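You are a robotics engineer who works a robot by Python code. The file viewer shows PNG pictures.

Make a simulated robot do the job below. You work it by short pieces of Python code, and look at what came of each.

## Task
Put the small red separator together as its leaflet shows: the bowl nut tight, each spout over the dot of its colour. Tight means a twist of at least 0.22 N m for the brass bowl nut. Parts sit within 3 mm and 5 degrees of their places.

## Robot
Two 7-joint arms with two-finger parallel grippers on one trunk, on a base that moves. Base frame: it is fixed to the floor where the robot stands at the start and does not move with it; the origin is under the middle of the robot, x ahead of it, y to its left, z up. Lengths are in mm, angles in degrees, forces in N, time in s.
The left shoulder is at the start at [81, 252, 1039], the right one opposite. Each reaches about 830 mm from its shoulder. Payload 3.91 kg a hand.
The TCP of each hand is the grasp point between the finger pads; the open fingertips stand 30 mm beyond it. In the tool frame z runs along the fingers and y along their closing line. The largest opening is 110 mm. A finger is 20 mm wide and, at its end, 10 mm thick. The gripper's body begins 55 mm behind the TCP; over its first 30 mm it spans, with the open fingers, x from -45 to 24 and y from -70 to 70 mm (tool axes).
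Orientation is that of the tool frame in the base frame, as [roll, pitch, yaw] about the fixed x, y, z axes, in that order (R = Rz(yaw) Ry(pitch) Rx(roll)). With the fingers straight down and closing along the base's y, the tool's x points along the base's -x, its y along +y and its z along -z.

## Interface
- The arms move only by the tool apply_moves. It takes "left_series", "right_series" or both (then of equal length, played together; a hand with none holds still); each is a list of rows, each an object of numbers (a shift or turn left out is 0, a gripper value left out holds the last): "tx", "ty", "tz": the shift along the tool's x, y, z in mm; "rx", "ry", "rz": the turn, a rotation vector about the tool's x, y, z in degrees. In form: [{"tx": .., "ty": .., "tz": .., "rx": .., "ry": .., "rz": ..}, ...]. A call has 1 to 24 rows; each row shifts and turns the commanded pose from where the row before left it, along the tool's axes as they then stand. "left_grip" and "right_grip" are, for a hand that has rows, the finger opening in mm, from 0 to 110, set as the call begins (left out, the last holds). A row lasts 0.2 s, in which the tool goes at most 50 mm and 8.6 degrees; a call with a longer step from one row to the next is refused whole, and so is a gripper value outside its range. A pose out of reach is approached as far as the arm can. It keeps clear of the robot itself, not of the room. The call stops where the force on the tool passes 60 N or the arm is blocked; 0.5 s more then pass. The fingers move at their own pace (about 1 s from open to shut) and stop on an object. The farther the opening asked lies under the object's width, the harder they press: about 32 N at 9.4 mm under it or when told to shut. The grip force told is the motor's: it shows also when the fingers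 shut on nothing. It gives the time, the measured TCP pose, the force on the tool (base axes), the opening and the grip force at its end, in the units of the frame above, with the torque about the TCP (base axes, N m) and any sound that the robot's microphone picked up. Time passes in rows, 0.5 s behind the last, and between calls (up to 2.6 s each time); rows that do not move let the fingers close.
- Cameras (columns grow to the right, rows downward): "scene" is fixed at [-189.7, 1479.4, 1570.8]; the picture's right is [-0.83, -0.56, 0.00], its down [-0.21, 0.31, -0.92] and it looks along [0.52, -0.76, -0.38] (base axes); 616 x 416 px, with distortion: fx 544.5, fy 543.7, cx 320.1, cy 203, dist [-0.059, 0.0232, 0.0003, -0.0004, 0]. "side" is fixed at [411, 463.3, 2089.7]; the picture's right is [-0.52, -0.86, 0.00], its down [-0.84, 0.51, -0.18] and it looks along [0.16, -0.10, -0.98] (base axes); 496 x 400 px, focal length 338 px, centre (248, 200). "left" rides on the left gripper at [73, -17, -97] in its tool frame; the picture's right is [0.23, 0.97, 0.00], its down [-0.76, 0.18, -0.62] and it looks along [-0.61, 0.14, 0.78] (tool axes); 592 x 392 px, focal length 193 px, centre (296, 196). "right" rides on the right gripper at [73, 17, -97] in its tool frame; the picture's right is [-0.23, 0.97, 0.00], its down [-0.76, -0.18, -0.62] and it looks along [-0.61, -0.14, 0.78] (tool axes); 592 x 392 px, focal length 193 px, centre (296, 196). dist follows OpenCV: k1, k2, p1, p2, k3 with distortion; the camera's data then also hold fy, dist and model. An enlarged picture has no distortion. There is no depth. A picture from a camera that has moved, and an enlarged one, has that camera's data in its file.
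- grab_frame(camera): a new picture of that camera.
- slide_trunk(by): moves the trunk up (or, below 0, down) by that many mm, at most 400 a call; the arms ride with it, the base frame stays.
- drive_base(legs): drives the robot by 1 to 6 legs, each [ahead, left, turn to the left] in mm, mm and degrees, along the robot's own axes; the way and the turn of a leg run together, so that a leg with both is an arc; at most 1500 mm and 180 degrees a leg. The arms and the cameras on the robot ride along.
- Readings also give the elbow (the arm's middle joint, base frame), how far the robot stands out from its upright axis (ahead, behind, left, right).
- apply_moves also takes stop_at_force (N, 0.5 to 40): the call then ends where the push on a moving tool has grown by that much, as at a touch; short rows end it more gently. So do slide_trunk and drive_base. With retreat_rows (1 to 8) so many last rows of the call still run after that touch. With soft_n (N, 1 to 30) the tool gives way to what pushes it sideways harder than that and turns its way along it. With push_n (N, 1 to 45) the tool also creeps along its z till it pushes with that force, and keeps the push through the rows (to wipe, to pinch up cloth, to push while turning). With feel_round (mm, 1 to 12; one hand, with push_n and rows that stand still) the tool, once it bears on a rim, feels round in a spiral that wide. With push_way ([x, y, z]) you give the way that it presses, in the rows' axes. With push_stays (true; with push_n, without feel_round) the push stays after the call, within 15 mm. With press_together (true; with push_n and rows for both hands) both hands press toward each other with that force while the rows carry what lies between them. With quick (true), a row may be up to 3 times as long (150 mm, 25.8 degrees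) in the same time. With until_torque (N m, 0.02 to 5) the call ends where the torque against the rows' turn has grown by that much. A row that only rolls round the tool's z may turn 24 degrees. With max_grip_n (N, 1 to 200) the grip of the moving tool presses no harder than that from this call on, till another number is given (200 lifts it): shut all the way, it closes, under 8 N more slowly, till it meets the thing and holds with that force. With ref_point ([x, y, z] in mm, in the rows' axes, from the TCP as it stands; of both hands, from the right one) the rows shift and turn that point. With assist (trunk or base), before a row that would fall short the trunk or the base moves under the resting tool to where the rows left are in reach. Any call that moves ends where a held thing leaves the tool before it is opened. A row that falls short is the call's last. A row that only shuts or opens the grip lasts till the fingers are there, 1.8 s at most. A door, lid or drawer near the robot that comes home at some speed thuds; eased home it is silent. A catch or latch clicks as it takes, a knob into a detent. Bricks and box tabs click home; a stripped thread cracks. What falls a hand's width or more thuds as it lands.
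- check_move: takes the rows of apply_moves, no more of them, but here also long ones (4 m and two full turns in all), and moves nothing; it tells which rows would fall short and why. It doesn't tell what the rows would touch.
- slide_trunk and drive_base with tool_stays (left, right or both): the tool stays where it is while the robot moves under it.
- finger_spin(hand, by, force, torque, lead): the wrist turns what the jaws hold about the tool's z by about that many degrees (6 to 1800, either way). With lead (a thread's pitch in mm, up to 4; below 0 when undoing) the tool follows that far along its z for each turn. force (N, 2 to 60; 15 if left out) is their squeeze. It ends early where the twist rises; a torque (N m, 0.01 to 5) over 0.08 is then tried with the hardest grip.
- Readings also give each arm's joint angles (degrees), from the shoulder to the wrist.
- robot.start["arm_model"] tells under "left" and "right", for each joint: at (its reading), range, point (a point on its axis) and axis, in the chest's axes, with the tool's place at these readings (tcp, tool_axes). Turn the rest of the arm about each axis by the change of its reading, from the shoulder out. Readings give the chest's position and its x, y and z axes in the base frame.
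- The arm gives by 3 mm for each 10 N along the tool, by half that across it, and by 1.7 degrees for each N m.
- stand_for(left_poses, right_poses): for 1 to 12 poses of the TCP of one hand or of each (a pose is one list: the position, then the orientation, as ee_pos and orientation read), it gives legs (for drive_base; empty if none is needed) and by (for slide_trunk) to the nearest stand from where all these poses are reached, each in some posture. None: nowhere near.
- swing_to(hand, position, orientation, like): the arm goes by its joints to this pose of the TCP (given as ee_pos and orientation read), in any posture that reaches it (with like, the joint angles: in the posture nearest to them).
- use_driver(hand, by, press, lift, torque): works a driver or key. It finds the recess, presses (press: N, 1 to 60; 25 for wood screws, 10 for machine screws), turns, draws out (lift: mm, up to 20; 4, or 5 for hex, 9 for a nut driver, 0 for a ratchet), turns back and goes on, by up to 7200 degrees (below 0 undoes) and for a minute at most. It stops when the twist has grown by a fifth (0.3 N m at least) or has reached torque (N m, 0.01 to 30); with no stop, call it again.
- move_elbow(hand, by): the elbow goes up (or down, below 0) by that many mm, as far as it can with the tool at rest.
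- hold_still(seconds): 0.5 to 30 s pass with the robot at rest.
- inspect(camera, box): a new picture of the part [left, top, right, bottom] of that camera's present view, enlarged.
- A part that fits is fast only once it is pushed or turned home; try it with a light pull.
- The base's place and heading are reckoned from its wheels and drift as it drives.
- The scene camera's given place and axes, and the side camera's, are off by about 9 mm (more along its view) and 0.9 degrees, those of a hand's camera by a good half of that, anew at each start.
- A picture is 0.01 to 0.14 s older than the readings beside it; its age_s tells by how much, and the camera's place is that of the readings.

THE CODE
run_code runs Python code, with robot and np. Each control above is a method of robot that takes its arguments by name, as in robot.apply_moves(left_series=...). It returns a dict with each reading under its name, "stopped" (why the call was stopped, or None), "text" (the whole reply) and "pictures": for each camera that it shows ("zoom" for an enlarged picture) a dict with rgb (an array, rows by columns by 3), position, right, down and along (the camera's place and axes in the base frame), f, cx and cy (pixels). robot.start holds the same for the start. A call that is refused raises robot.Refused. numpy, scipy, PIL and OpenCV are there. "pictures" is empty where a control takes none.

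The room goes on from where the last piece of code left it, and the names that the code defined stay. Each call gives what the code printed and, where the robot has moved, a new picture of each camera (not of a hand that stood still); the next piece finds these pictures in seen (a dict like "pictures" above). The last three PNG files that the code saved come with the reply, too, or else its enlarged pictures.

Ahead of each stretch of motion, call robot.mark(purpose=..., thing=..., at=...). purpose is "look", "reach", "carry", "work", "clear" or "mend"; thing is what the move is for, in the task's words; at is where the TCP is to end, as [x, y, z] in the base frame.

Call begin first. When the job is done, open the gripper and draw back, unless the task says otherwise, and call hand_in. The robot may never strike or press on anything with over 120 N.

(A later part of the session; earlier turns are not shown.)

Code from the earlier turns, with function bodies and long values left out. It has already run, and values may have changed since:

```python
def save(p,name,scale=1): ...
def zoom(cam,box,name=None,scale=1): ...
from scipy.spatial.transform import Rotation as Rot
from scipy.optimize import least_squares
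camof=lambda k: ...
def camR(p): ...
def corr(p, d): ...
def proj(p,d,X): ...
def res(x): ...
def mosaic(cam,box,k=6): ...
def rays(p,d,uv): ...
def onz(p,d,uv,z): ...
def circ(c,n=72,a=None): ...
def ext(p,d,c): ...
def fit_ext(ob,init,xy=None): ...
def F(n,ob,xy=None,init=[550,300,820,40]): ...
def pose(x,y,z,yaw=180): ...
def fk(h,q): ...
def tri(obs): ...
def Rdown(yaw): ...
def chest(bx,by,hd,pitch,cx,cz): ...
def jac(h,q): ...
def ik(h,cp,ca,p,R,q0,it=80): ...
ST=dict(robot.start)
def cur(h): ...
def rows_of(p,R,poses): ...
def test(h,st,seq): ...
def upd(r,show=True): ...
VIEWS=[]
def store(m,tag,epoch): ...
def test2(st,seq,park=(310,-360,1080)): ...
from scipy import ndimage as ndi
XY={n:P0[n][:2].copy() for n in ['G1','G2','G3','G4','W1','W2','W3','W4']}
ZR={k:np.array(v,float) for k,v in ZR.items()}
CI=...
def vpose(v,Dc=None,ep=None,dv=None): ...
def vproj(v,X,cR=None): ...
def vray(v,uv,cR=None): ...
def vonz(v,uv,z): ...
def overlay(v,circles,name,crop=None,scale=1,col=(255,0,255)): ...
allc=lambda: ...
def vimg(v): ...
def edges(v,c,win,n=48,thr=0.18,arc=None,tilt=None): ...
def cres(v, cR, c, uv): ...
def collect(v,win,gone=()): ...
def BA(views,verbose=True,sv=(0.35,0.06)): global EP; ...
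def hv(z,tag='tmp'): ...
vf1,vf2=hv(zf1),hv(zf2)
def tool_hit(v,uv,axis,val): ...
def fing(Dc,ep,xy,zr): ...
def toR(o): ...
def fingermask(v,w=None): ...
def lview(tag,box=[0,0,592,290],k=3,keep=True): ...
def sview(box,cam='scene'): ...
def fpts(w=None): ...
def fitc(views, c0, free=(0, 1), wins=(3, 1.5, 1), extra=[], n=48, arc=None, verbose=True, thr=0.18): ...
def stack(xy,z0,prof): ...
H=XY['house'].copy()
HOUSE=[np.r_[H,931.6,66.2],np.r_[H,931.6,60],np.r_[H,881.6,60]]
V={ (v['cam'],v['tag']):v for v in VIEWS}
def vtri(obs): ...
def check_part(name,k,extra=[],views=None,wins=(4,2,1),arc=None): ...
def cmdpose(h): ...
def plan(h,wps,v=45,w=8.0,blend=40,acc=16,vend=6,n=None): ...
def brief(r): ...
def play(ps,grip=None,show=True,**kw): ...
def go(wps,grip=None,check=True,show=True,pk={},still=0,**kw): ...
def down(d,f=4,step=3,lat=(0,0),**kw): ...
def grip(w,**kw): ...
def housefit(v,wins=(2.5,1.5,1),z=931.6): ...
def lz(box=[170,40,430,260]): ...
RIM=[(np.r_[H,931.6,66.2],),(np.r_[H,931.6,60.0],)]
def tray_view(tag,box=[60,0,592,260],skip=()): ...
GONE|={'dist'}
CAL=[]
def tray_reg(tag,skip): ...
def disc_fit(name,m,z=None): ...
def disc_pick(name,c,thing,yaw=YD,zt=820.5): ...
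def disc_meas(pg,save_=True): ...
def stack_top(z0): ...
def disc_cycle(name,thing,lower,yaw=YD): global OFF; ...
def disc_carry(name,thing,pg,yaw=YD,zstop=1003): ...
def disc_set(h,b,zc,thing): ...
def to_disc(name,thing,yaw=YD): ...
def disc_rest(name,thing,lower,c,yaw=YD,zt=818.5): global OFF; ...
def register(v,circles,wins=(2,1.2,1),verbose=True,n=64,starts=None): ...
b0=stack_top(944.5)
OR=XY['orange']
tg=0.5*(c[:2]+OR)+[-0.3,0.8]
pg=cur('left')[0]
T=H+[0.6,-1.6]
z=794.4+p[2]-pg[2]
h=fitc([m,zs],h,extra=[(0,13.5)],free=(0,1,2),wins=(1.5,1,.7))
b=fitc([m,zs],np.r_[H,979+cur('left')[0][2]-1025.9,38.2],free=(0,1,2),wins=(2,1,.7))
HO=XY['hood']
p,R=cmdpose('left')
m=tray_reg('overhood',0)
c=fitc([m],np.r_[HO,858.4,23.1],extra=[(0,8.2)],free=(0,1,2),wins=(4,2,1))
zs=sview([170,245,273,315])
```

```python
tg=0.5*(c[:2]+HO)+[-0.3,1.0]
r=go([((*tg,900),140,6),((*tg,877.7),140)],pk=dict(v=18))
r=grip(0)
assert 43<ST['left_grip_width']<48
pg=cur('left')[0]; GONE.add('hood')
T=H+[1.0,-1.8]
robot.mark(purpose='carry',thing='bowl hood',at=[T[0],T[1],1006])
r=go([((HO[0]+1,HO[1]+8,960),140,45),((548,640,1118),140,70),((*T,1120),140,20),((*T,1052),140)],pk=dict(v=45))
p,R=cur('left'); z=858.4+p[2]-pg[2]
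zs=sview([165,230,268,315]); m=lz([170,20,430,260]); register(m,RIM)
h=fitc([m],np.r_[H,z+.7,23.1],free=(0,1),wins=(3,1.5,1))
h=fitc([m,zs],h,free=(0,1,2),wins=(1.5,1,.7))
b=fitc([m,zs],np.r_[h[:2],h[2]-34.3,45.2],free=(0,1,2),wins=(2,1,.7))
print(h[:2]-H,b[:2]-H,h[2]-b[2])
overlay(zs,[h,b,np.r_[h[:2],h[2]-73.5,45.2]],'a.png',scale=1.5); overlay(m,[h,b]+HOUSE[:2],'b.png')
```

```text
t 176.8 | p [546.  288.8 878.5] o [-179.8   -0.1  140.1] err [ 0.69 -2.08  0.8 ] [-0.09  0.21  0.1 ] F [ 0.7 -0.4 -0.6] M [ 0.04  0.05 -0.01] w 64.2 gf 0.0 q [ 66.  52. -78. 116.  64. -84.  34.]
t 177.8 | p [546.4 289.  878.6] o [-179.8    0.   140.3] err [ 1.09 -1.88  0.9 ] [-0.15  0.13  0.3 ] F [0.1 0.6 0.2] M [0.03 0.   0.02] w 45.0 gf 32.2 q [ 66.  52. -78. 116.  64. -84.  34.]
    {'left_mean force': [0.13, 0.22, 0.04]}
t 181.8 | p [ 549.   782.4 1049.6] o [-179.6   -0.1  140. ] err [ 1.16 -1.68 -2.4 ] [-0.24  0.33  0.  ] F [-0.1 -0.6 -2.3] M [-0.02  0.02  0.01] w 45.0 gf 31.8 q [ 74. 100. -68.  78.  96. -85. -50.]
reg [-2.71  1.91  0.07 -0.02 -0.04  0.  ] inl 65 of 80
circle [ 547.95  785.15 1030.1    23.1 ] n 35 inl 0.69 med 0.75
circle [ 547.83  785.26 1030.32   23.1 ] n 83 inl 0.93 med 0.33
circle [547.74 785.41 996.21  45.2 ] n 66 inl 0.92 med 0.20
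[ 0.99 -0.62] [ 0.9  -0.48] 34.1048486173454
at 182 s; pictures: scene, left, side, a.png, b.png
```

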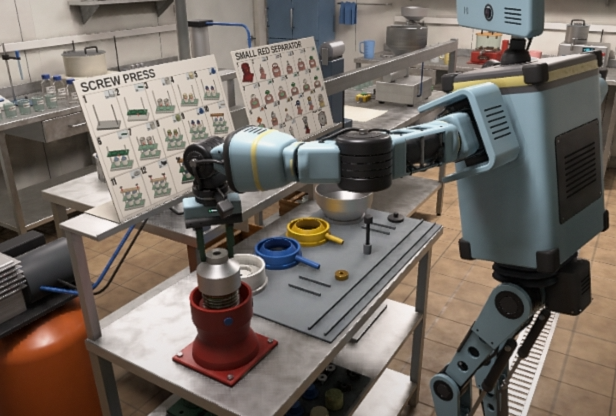

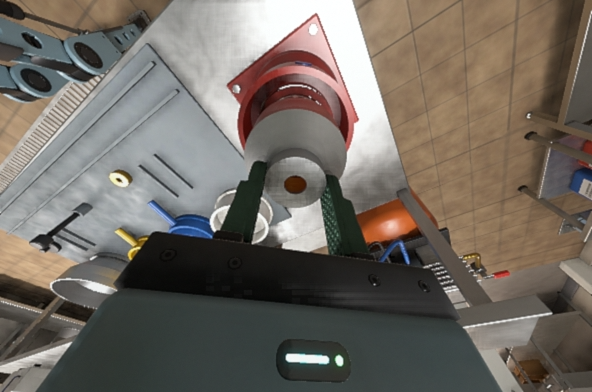

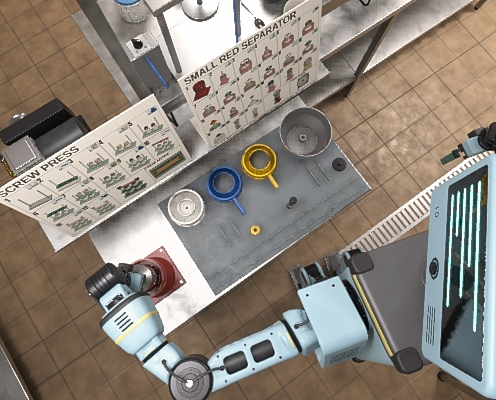

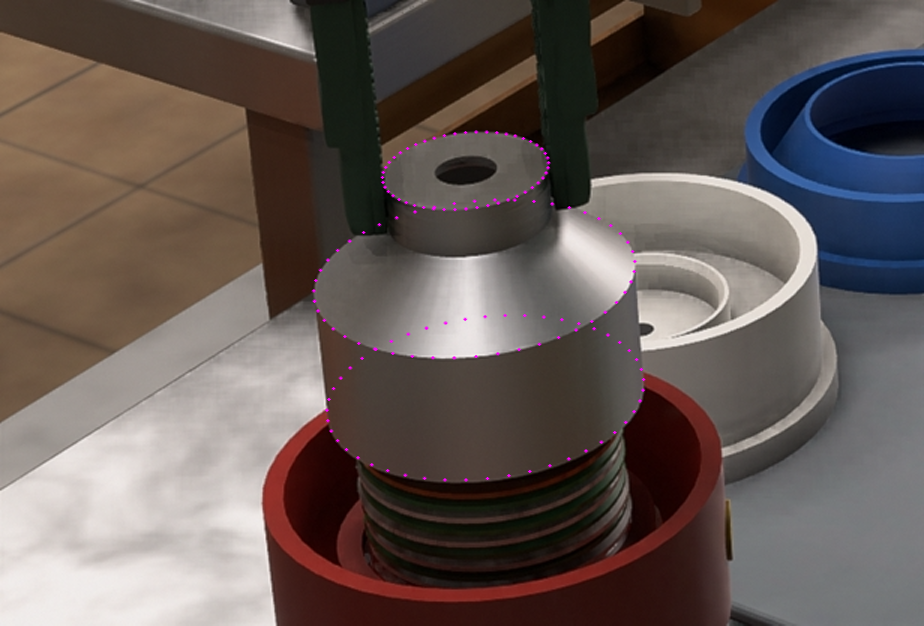

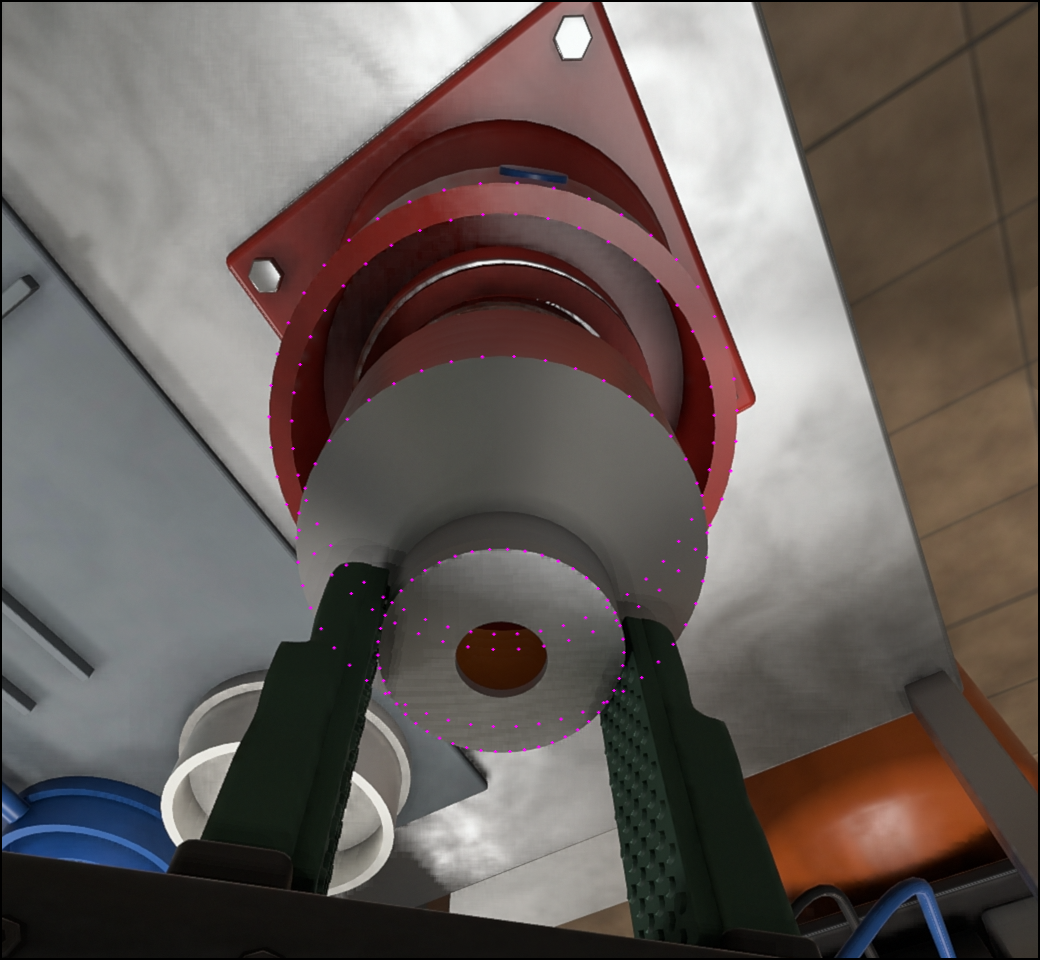

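```python
r=down(49,f=5,step=4,lat=(-0.8,0.45))
zt=1030.3+cur('left')[0][2]-1049.6
zs=sview([170,235,273,305]); m=lz([170,20,430,260]); register(m,RIM)
h=fitc([m,zs],np.r_[H,zt,23.1],free=(0,1,2),wins=(2,1,.7)); b=fitc([m,zs],np.r_[h[:2],h[2]-34.2,45.2],free=(0,1,2),wins=(2,1,.7))
print(zt,h[:2]-H,b[:2]-H)
overlay(zs,[h,b],'a.png',scale=1.5); overlay(m,[h,b]+HOUSE[:2],'b.png')
```

```text
t 185.2 | p [ 546.8  782.  1007.4] o [-179.6   -0.1  140. ] err [-0.24 -2.53 -0.  ] [-0.24  0.33  0.  ] F [0.7 0.1 0.8] M [-0.02 -0.01 -0.02] w 45.0 gf 32.4 q [ 72.  99. -73.  78.  98. -78. -50.]
    {'stopped in row 13 (left hand)': "the force on the tool changed by as much as was asked; the commanded pose now lies on the row's line, as far along as the tool got"}
reg [-1.41  1.66 -0.43  0.01 -0.03  0.  ] inl 69 of 93
circle [546.22 785.73 986.59  23.1 ] n 81 inl 0.91 med 0.16
circle [546.09 785.86 952.65  45.2 ] n 68 inl 0.91 med 0.16
988.0999999999999 [-0.62 -0.15] [-0.75 -0.02]
at 185 s; pictures: scene, left, side, a.png, b.png
```

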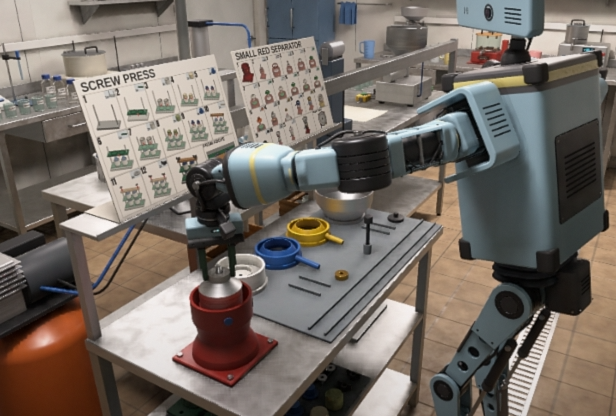

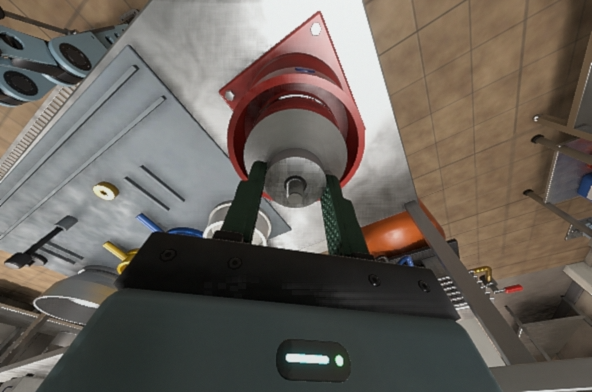

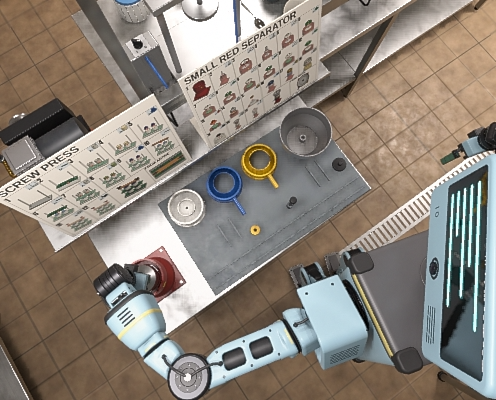

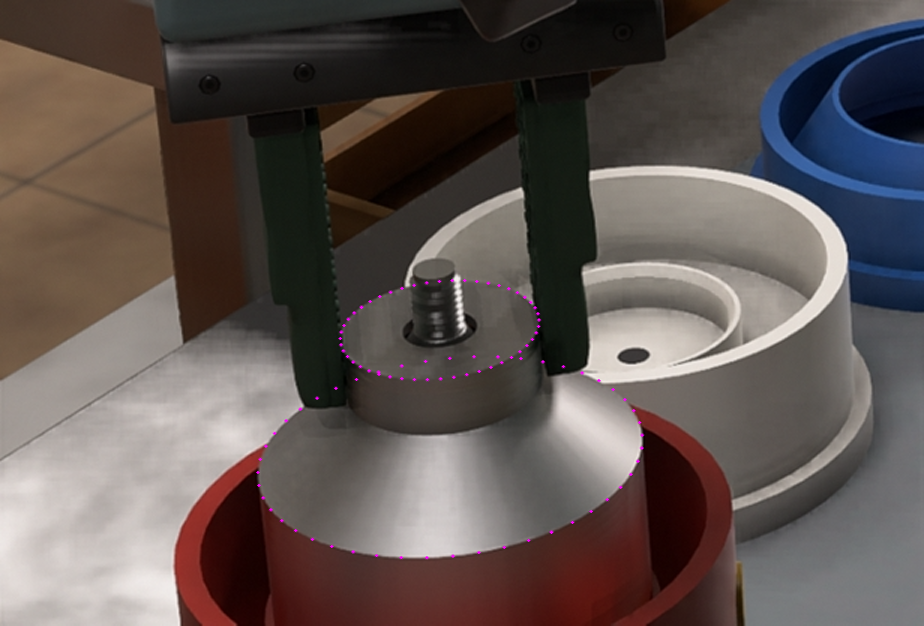

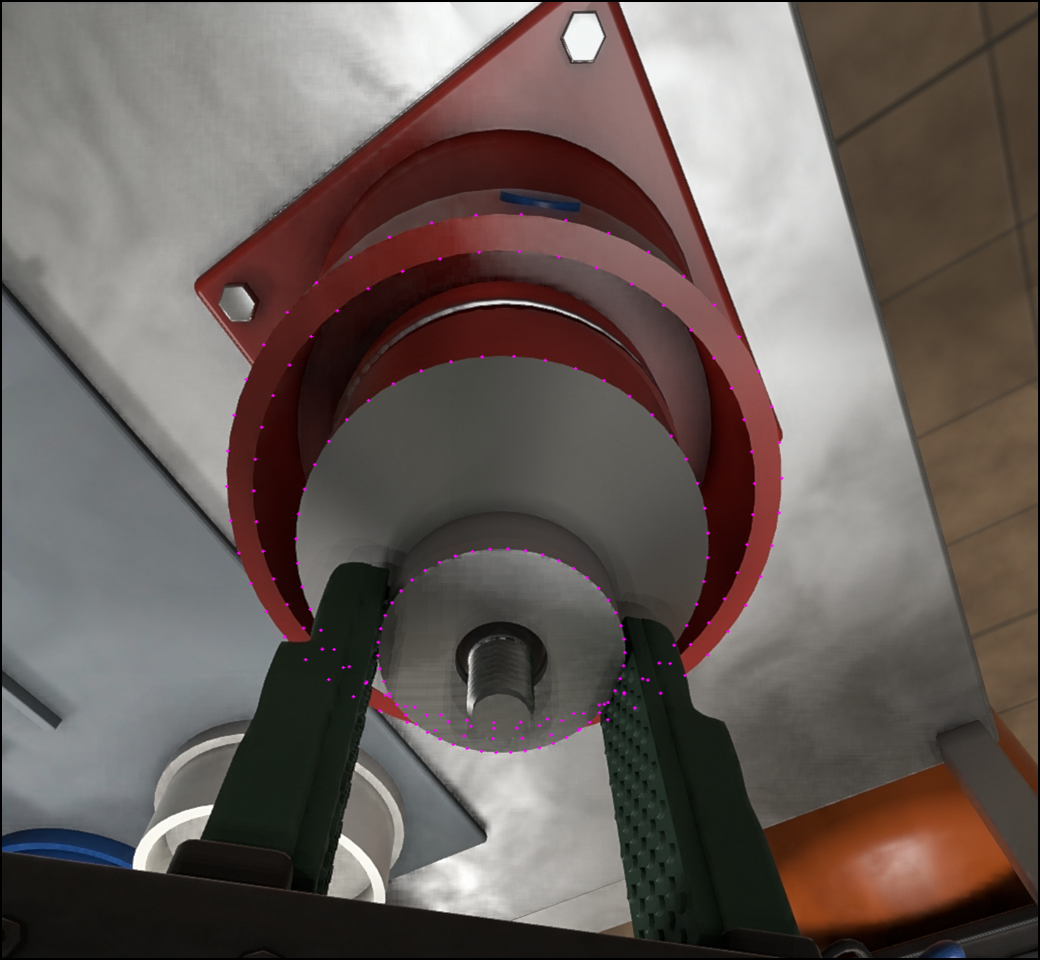

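```python
zl=hv(zoom('left',[270,175,320,215],'a.png',2)); zs=sview([205,255,235,282]); save(zs,'b.png',2)
mm=CAL[-1]
P=vonz(mm,[(893,97),(924,108),(941,136),(941,173),(927,208),(902,234),(873,241),(847,234)],798.2)
c0=P[:,:2].mean(0); s=least_squares(lambda x:np.linalg.norm(P[:,:2]-x[:2],axis=1)-x[2],np.r_[XY['nut'],18.7]); print(s.x)
print(np.degrees(np.arctan2(P[:,1]-s.x[1],P[:,0]-s.x[0]))%30)
# pitch: brightness along the near side of the thread in the start picture
v=V['scene','start']; B0=np.array([539.3,575.5]); 
for az in (110,136,160):
    zz=np.arange(882,898,0.05); X=np.c_[np.full(len(zz),B0[0]+6*np.cos(np.radians(az))),np.full(len(zz),B0[1]+6*np.sin(np.radians(az))),zz]
    u=vproj(v,X); g=ndi.map_coordinates(v['rgb'].mean(2),[u[:,1]-.5,u[:,0]-.5],order=1); g=g-ndi.gaussian_filter1d(g,40)
    ps=np.arange(1,3.5,0.02); a=[abs((g*np.exp(2j*np.pi*zz/p)).sum()) for p in ps]; print(az,ps[np.argmax(a)],max(a))
```

```text
[506.07 373.32  18.75]
[4.31 2.8  3.48 3.79 3.77 3.23 3.6  4.6 ]
110 1.7800000000000007 3721.0120924638754
136 2.7600000000000016 3372.495335090898
160 2.3800000000000012 1041.5569310447297
at 185 s; pictures: a.png, b.png
```

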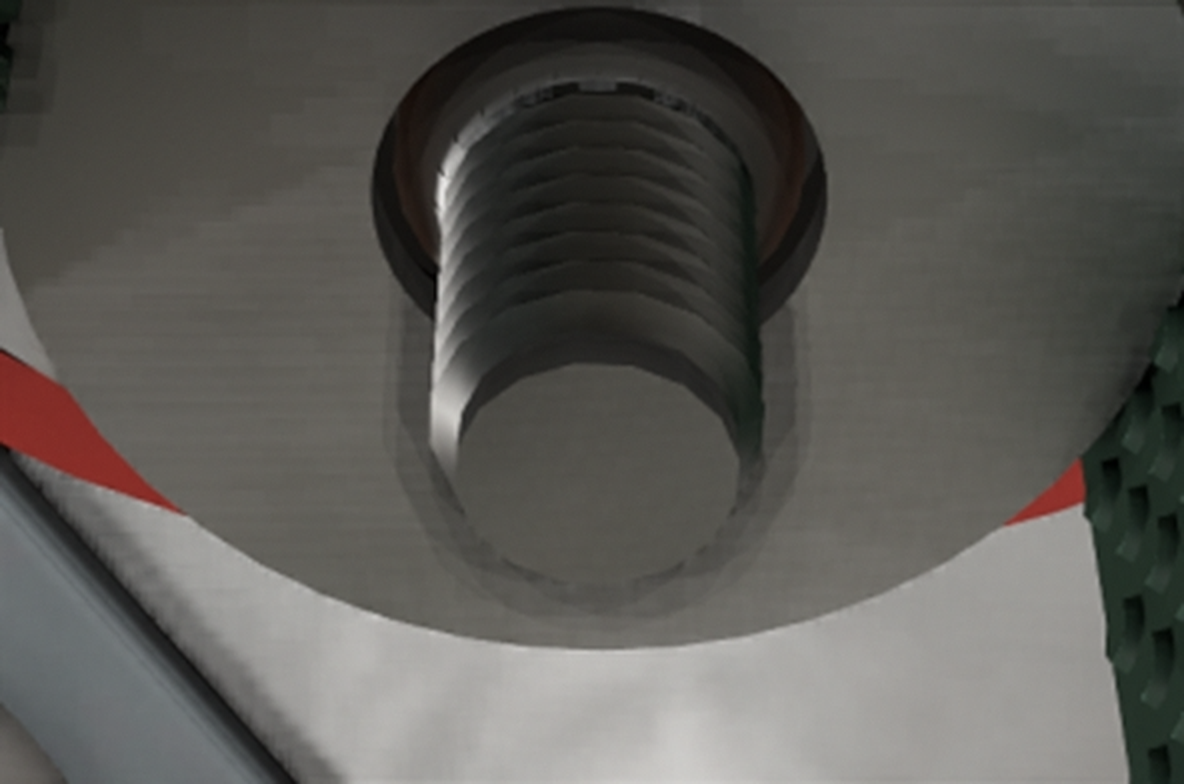

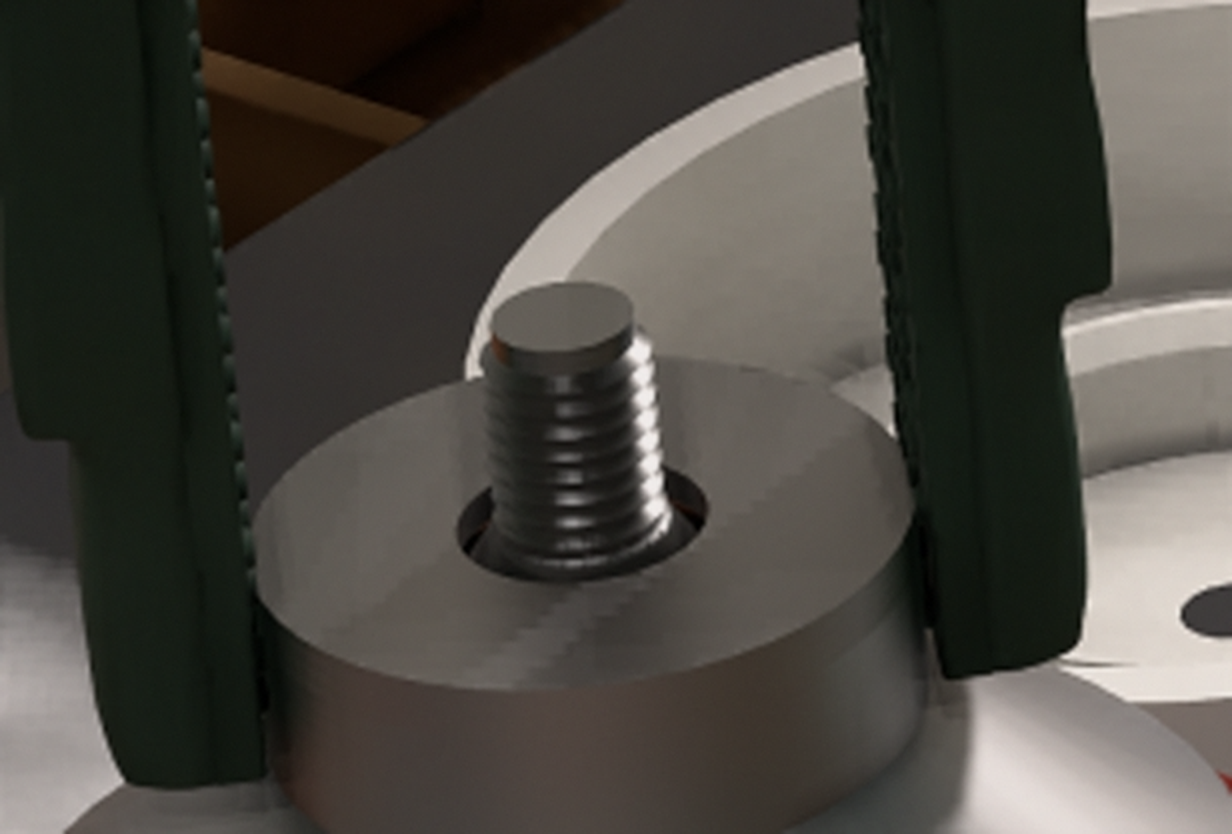

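```python
robot.mark(purpose='clear',thing='bowl hood',at=[H[0],H[1],1055])
r=grip(58)
NU=XY['nut']; p,R=cmdpose('left'); YN=138.6
robot.mark(purpose='reach',thing='brass bowl nut',at=[NU[0],NU[1],820])
r=go([((p[0],p[1],1055),None,20),((540,670,1045),YN,60),((NU[0]+3,NU[1]+25,940),YN,50),((NU[0],NU[1],862),YN)],grip=54,pk=dict(v=48))
m=tray_reg('overnut',0); CAL.append(m)
c=fitc([m],np.r_[NU,798.2,18.3],free=(0,1),wins=(4,2,1)); print(c[:2]-NU)
overlay(m,[np.r_[XY[n],ZR[k]] for n,k in CI if n not in GONE]+[c],'a.png')
```

```text
t 185.8 | p [ 546.7  782.1 1007.3] o [-179.6   -0.1  140. ] err [-0.34 -2.43 -0.1 ] [-0.24  0.33  0.  ] F [-0.8  0.4 -0.2] M [-0.01 -0.02  0.02] w 58.0 gf 0.1 q [ 72.  99. -73.  78.  98. -78. -50.]
    {'left_mean force': [0.53, -0.54, 0.02]}
t 188.9 | p [501.8 372.  862.5] o [-179.8   -0.1  138.4] err [-3.76 -0.77  0.5 ] [-0.08  0.21 -0.2 ] F [ 0.2  1.2 -0.1] M [0.01 0.03 0.01] w 54.1 gf 0.0 q [ 59.  68. -78. 124.  61. -76.  28.]
circle [506.44 373.36 798.2   18.3 ] n 48 inl 0.62 med 0.61
[0.88 0.59]
at 189 s; pictures: scene, left, side, a.png
```

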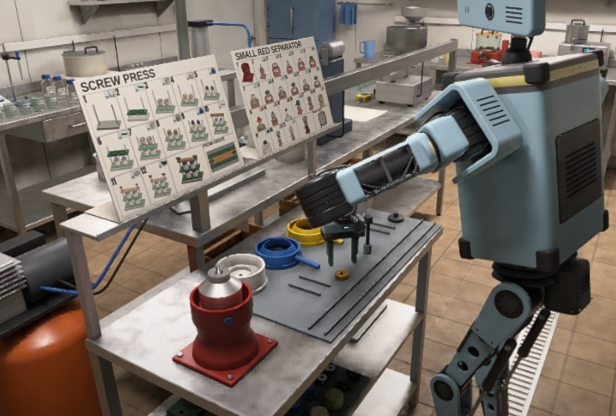

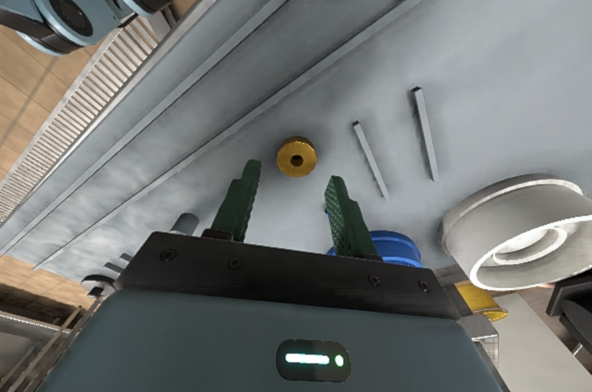

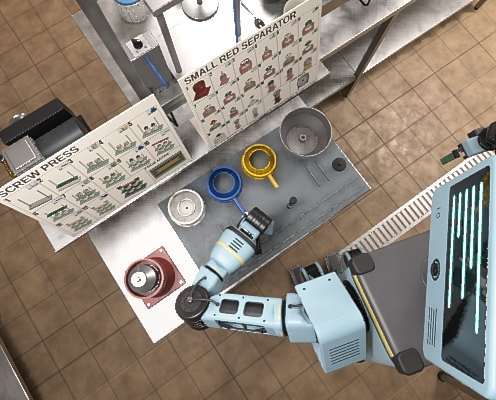

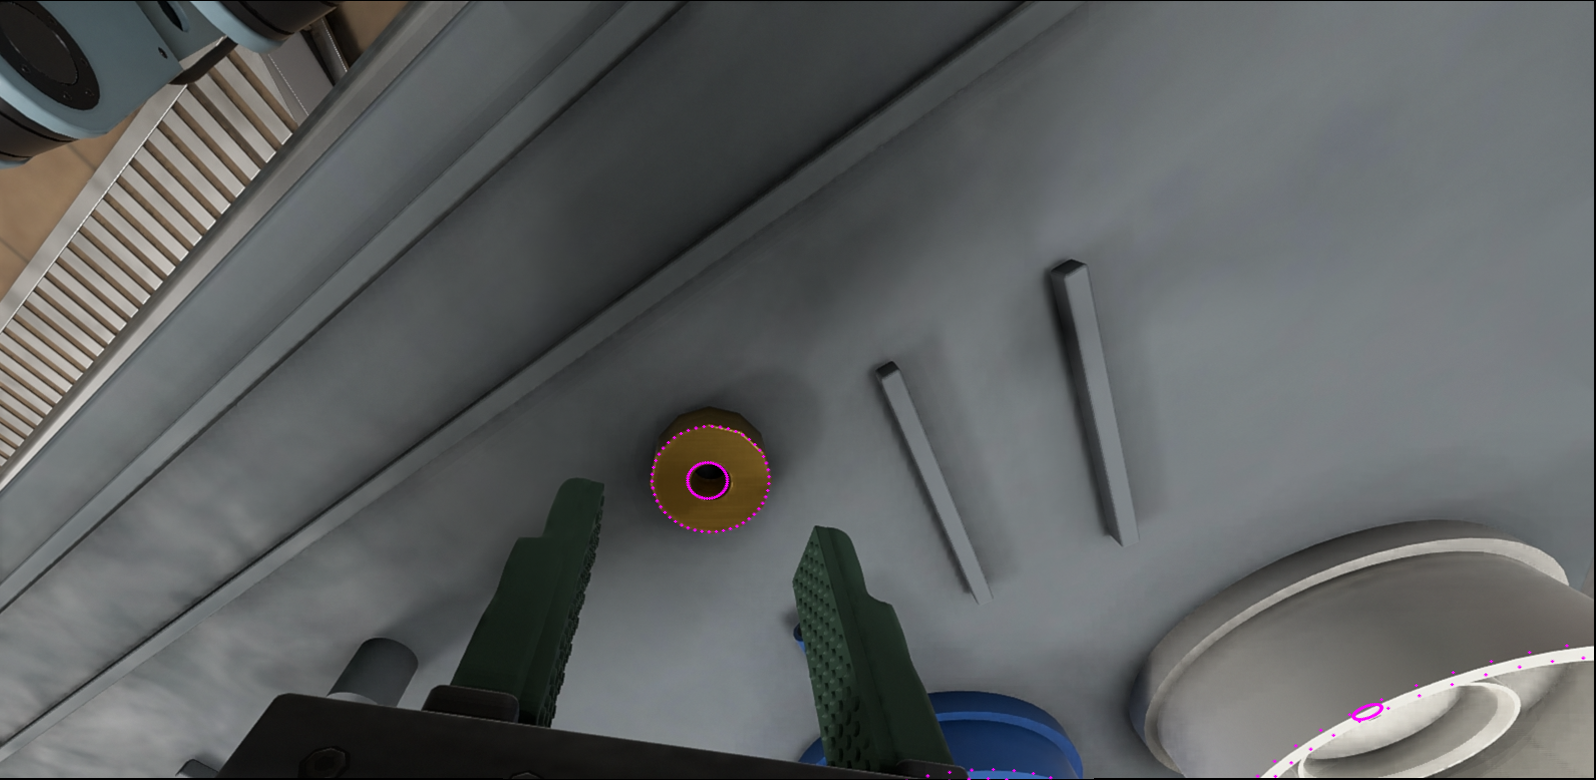

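```python
LV=[v for v in VIEWS if v['cam']=='left']+CAL
Tc=np.mean([v['Rt'].T@(v['position']-v['tcp']) for v in LV],0); Rc=Rot.from_matrix([v['Rt'].T@camR(v) for v in LV]).mean().as_matrix()
print(len(LV),Tc,Rot.from_matrix(Rc).as_euler('xyz',degrees=True),'finger view',vf1['Rt'].T@(vf1['position']-vf1['tcp']))
def tview(box=[200,90,400,260]):
    # a view placed in a frame where the TCP is at the origin, tool x = -X, tool y = +Y, z up
    z=dict(zoom('left',box)); R=Rdown(180); M=R@Rc
    z.update(cam='left',epoch=1,tcp=np.zeros(3),Rt=R,position=R@(Tc+CORR),right=M[:,0],down=M[:,1],along=M[:,2]); fingermask(z); return z
CORR=np.array([1.0,-1.25,-0.5])
r=go([((505.8,373.8,840),YN,6),((505.8,373.8,819.7),YN)],pk=dict(v=18))
tv=tview([230,110,360,230]); p,R=cur('left')
c=fitc([tv],np.r_[0,0,798.2+1-p[2],18.3],extra=[(0,6.4)],free=(0,1,2),wins=(4,2,1)); 
print('nut in tool x,y',-c[0],c[1])
overlay(tv,[c,np.array([[x,s*ST['left_grip_width']/2,-31] for x in(-9.5,9.5) for s in(1,-1)])],'a.png',scale=2)
zs=sview([305,240,385,295]); save(zs,'b.png',1.5)
```

```text
17 [ 72.33 -17.45 -98.33] [-38.54  -0.04  76.87] finger view [ 72.81 -18.49 -98.23]
t 190.2 | p [502.8 371.2 819.1] o [-179.7   -0.1  138.4] err [-3.  -2.6 -0.6] [-0.16  0.27 -0.2 ] F [-0.7  0.5 -0.1] M [ 0.01 -0.01  0.05] w 54.1 gf 0.2 q [ 58.  66. -82. 120.  57. -71.  28.]
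circle [  0.37   1.26 -19.6   18.3 ] n 96 inl 0.82 med 0.55
nut in tool x,y -0.37088893180483073 1.260019022770487
at 190 s; pictures: scene, left, side, a.png, b.png
```

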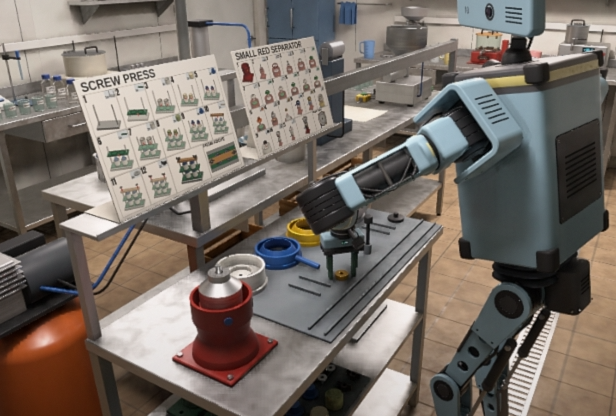

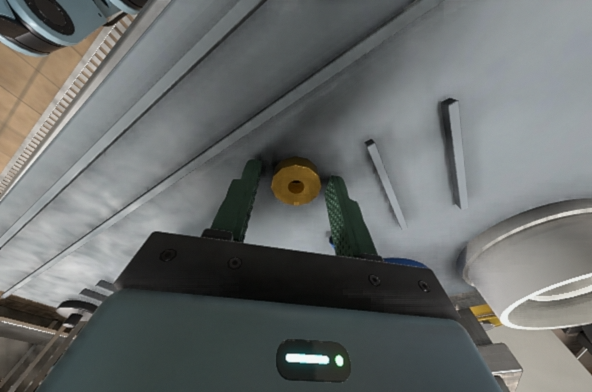

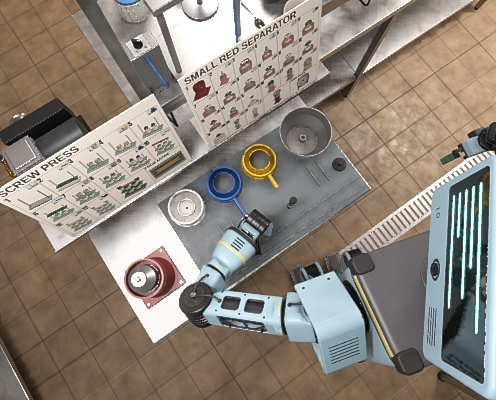

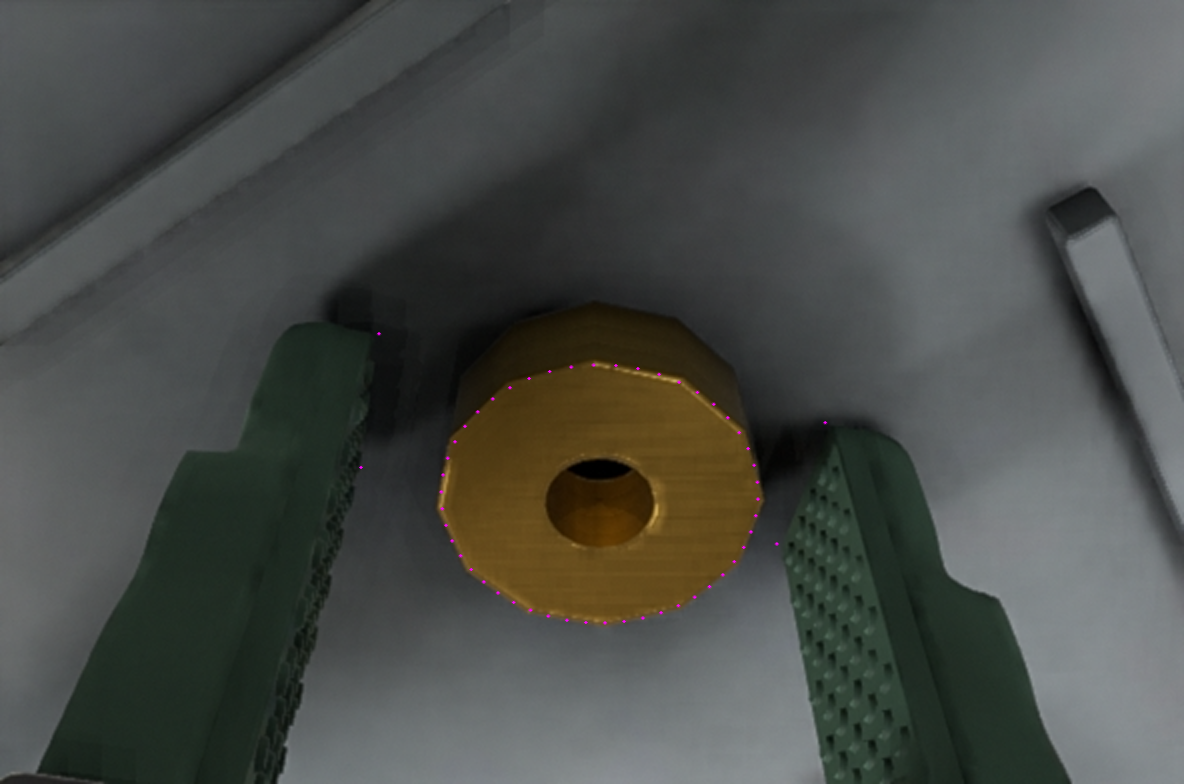

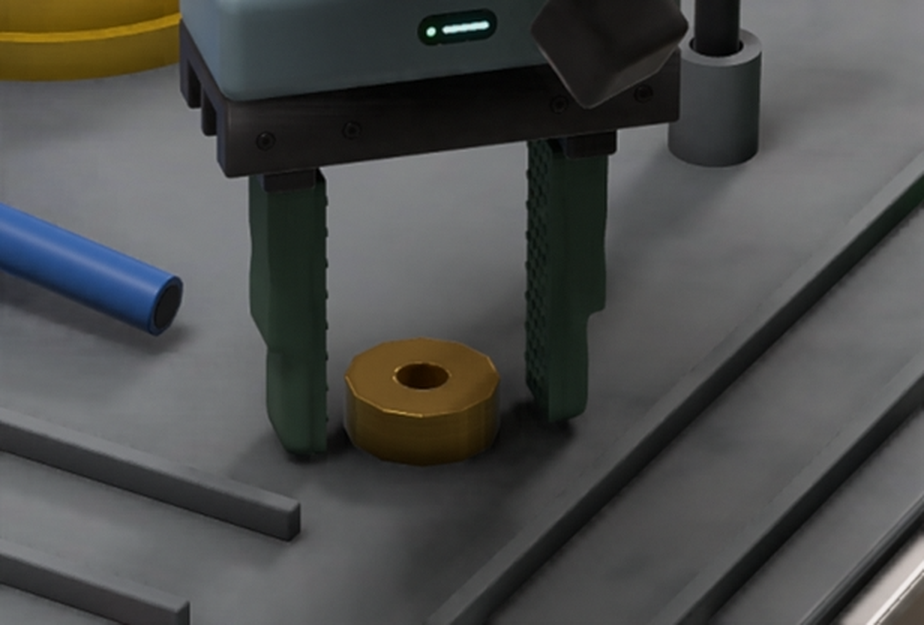

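```python
r=grip(0,max_grip_n=25)
assert 33<ST['left_grip_width']<38
pg=cur('left')[0]; GONE.add('nut')
T=H+[0.5,-1.7]
robot.mark(purpose='carry',thing='brass bowl nut',at=[T[0],T[1],1036])
r=go([((507,378,880),YN,35),((538,670,1060),YN,60),((*T,1063),YN,14),((*T,1044),YN)],pk=dict(v=45))
p,R=cur('left'); z=798.2+p[2]-pg[2]
HOOD=[(np.r_[H,986.6,23.1],)]
zs=sview([185,235,255,285]); m=lz([170,20,430,260]); register(m,RIM)
hl=fitc([m],np.r_[H,952.6,45.2],free=(0,1),wins=(1.5,1,.7))
h=fitc([m],np.r_[H,z+.7,18.3],extra=[(0,6.4)],free=(0,1),wins=(3,1.5,1))
h=fitc([m,zs],h,extra=[(0,6.4)],free=(0,1,2),wins=(1.5,1,.7))
print(h[:2]-H)
overlay(zs,[h,np.r_[h[:2],h[2]-13.5,18.3],np.r_[H,1002.8,4.94]],'a.png',scale=1.5); overlay(m,[h,np.r_[h[:3],6.4]]+HOUSE[:2],'b.png')
```

```text
t 191.2 | p [503.9 372.2 821.2] o [-179.7    0.   138.4] err [-1.9 -1.6  1.5] [-0.22  0.2  -0.2 ] F [-0.6 -0.5  0.8] M [0.02 0.   0.  ] w 36.4 gf 25.4 q [ 58.  66. -82. 120.  57. -71.  28.]
    {'left_mean force': [-0.04, -0.16, -0.03]}
t 194.6 | p [ 547.7  783.4 1042.6] o [-179.7   -0.1  138.4] err [ 0.36 -0.78 -1.4 ] [-0.16  0.27 -0.2 ] F [-0.5  0.1  0.2] M [ 0.03  0.03 -0.03] w 36.5 gf 24.9 q [ 69. 101. -66.  78.  98. -83. -52.]
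reg [-1.85  1.66 -0.05 -0.01  0.01  0.  ] inl 81 of 91
circle [546.11 785.85 952.6   45.2 ] n 34 inl 1.00 med 0.26
circle [ 549.31  783.63 1020.3    18.3 ] n 84 inl 0.73 med 0.28
circle [ 548.88  783.87 1020.98   18.3 ] n 181 inl 0.74 med 0.51
[ 2.04 -2.01]
at 195 s; pictures: scene, left, side, a.png, b.png
```

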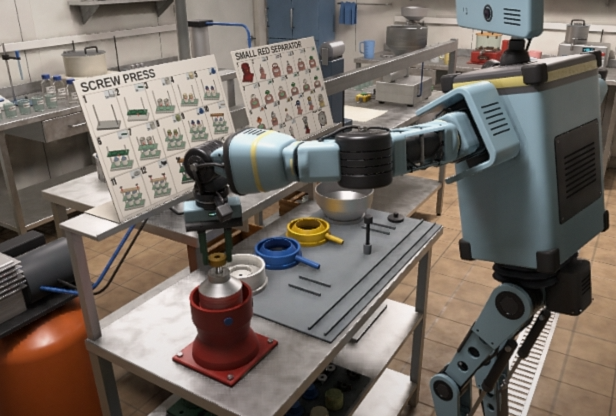

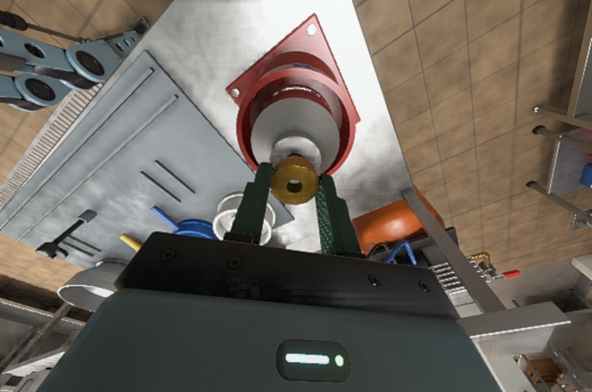

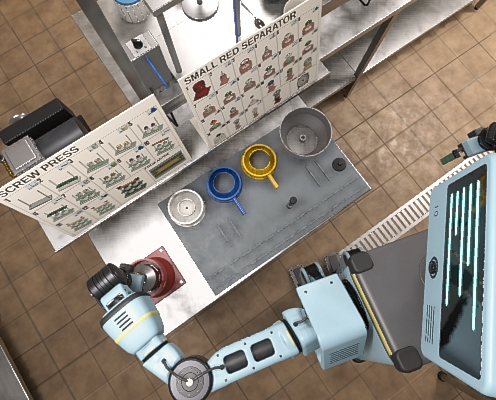

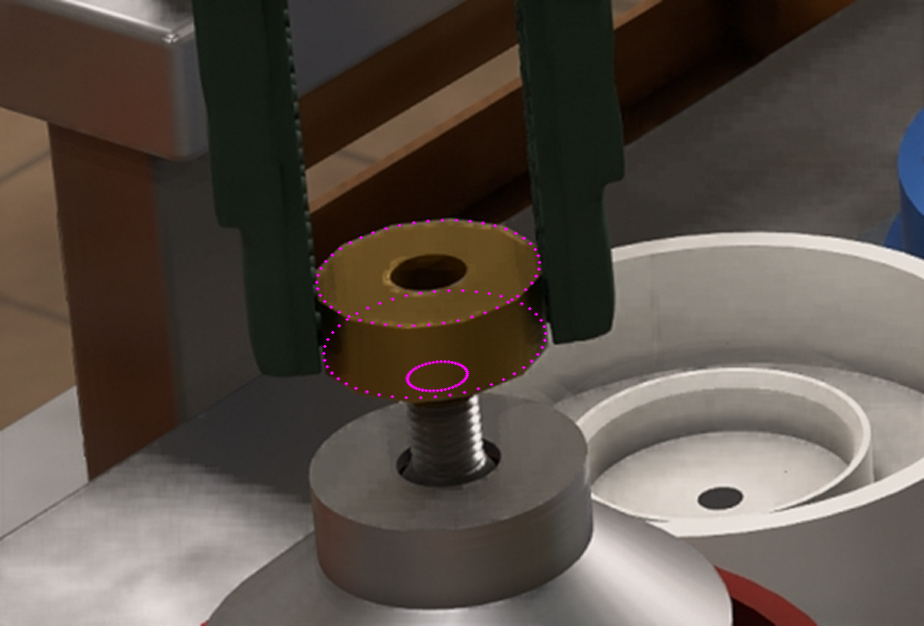

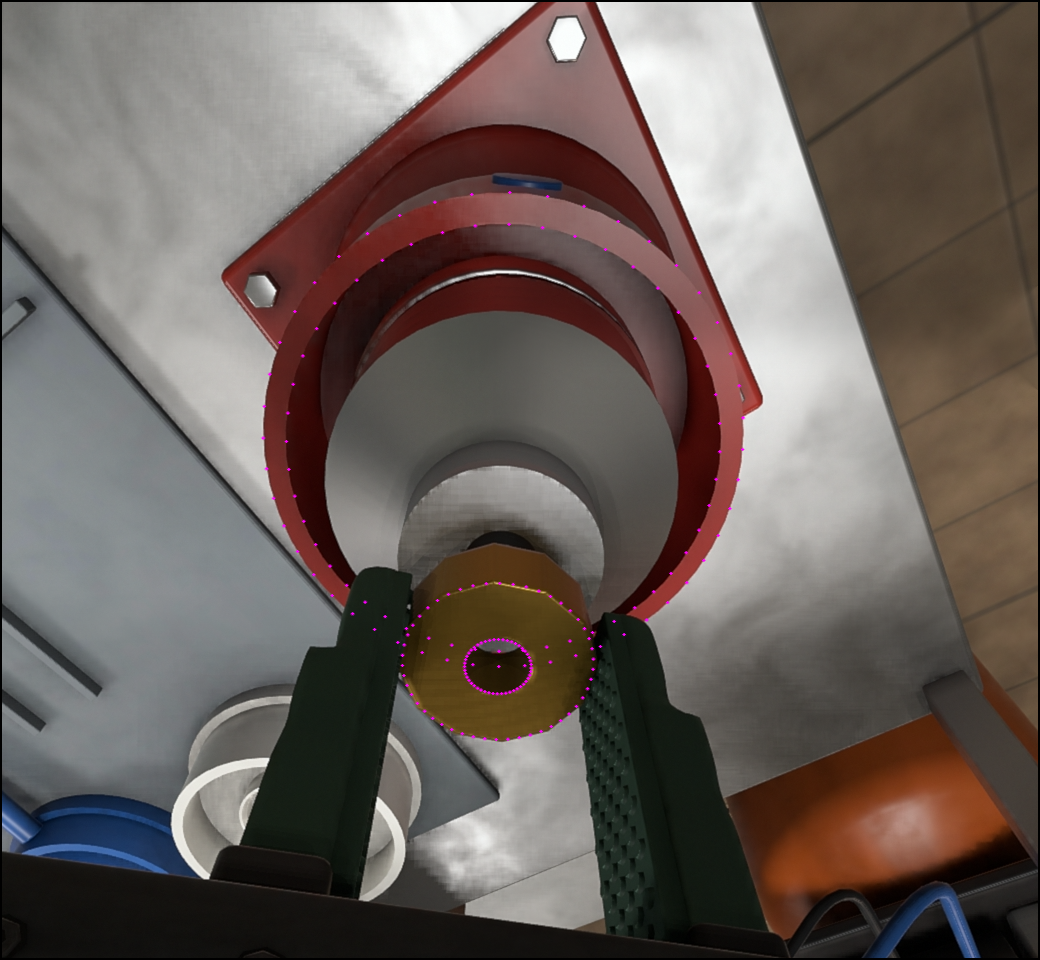

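```python
p,R=cmdpose('left')
r=play([(p+[-1.2,1.2,-1],R),(p+[-2.0,2.0,-2.5],R)])
def nutmeas(z,save_=True):
    zs=sview([185,235,255,285]); m=lz([170,20,430,260]); register(m,RIM)
    h=fitc([m],np.r_[H,z,18.3],extra=[(0,6.4)],free=(0,1),wins=(3,1.5,1),verbose=False)
    h=fitc([m,zs],h,extra=[(0,6.4)],free=(0,1,2),wins=(1.5,1,.7))
    print('nut off',h[:2]-H,'top',h[2])
    if save_: overlay(zs,[h,np.r_[h[:2],h[2]-14,18.3]],'a.png',scale=1.5); overlay(m,[h,np.r_[h[:3],6.4]]+HOUSE[:2],'b.png')
    return h
h=nutmeas(1018.5,False)
tv=tview([230,110,360,230]); c=fitc([tv],np.r_[0,0,-21.5,18.3],extra=[(0,6.4)],free=(0,1,2),wins=(4,2,1)); print('nut in tool x,y',-c[0],c[1])
```

```text
t 195.2 | p [ 545.   784.2 1040.7] o [-179.7    0.   138.3] err [-0.34 -1.98 -0.8 ] [-0.22  0.2  -0.3 ] F [ 1.3  0.5 -1.7] M [0.01 0.   0.02] w 36.5 gf 24.9 q [ 69. 101. -66.  78.  98. -82. -52.]
reg [-1.61  2.19 -0.45  0.    0.01  0.  ] inl 79 of 88
circle [ 547.21  784.75 1019.49   18.3 ] n 179 inl 0.73 med 0.53
nut off [ 0.37 -1.13] top 1019.4901989496122
circle [  1.46   0.15 -21.08  18.3 ] n 79 inl 0.82 med 0.35
nut in tool x,y -1.463766753361612 0.15163000479018107
at 195 s; pictures: scene, side, 649_zoom.png, 650_zoom.png, 651_zoom.png
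```

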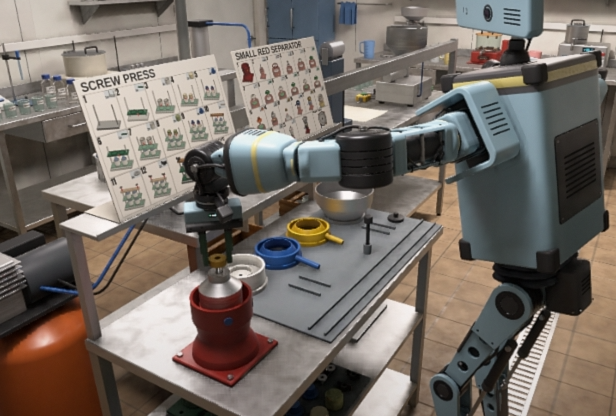

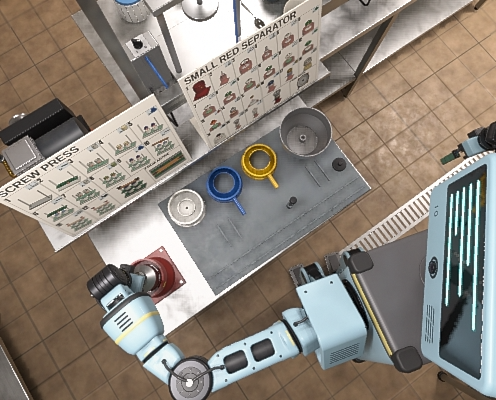

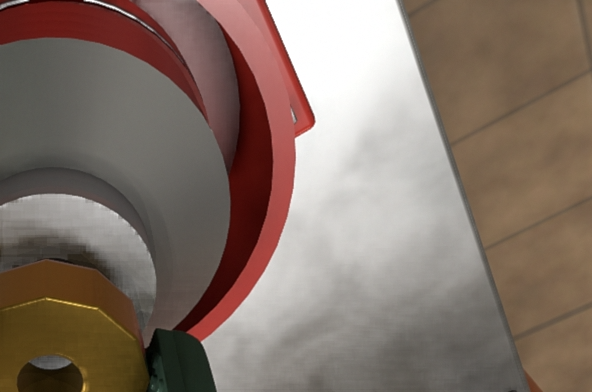

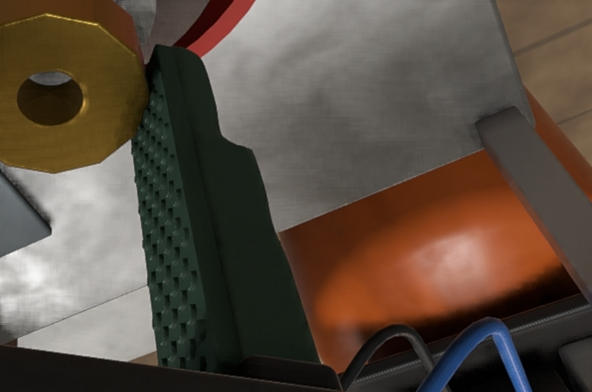

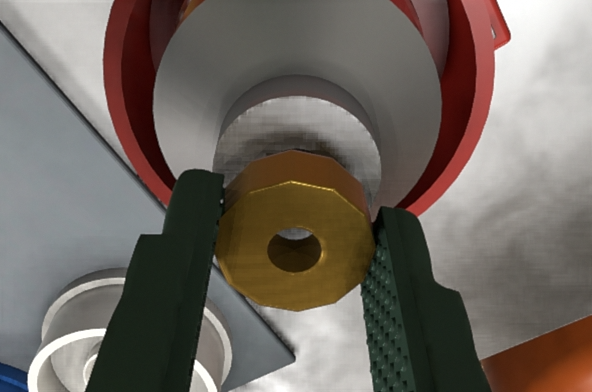

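```python
r=down(10,f=4,step=1,lat=(-0.3,1.0))
h=nutmeas(1019.5+cur('left')[0][2]-1040.7)
```

```text
t 197.5 | p [ 546.8  785.3 1031.7] o [-179.8   -0.1  138.4] err [ 1.76 -1.88  0.2 ] [-0.08  0.21 -0.2 ] F [ 0.1 -0.7 -0.3] M [-0.02  0.   -0.01] w 36.5 gf 25.2 q [ 69. 101. -67.  78.  98. -81. -52.]
reg [-2.78  1.14 -0.42  0.    0.02  0.  ] inl 73 of 91
circle [ 546.58  786.04 1008.77   18.3 ] n 181 inl 0.73 med 0.53
nut off [-0.26  0.15] top 1008.7703583428216
at 198 s; pictures: scene, left, side, a.png, b.png
```

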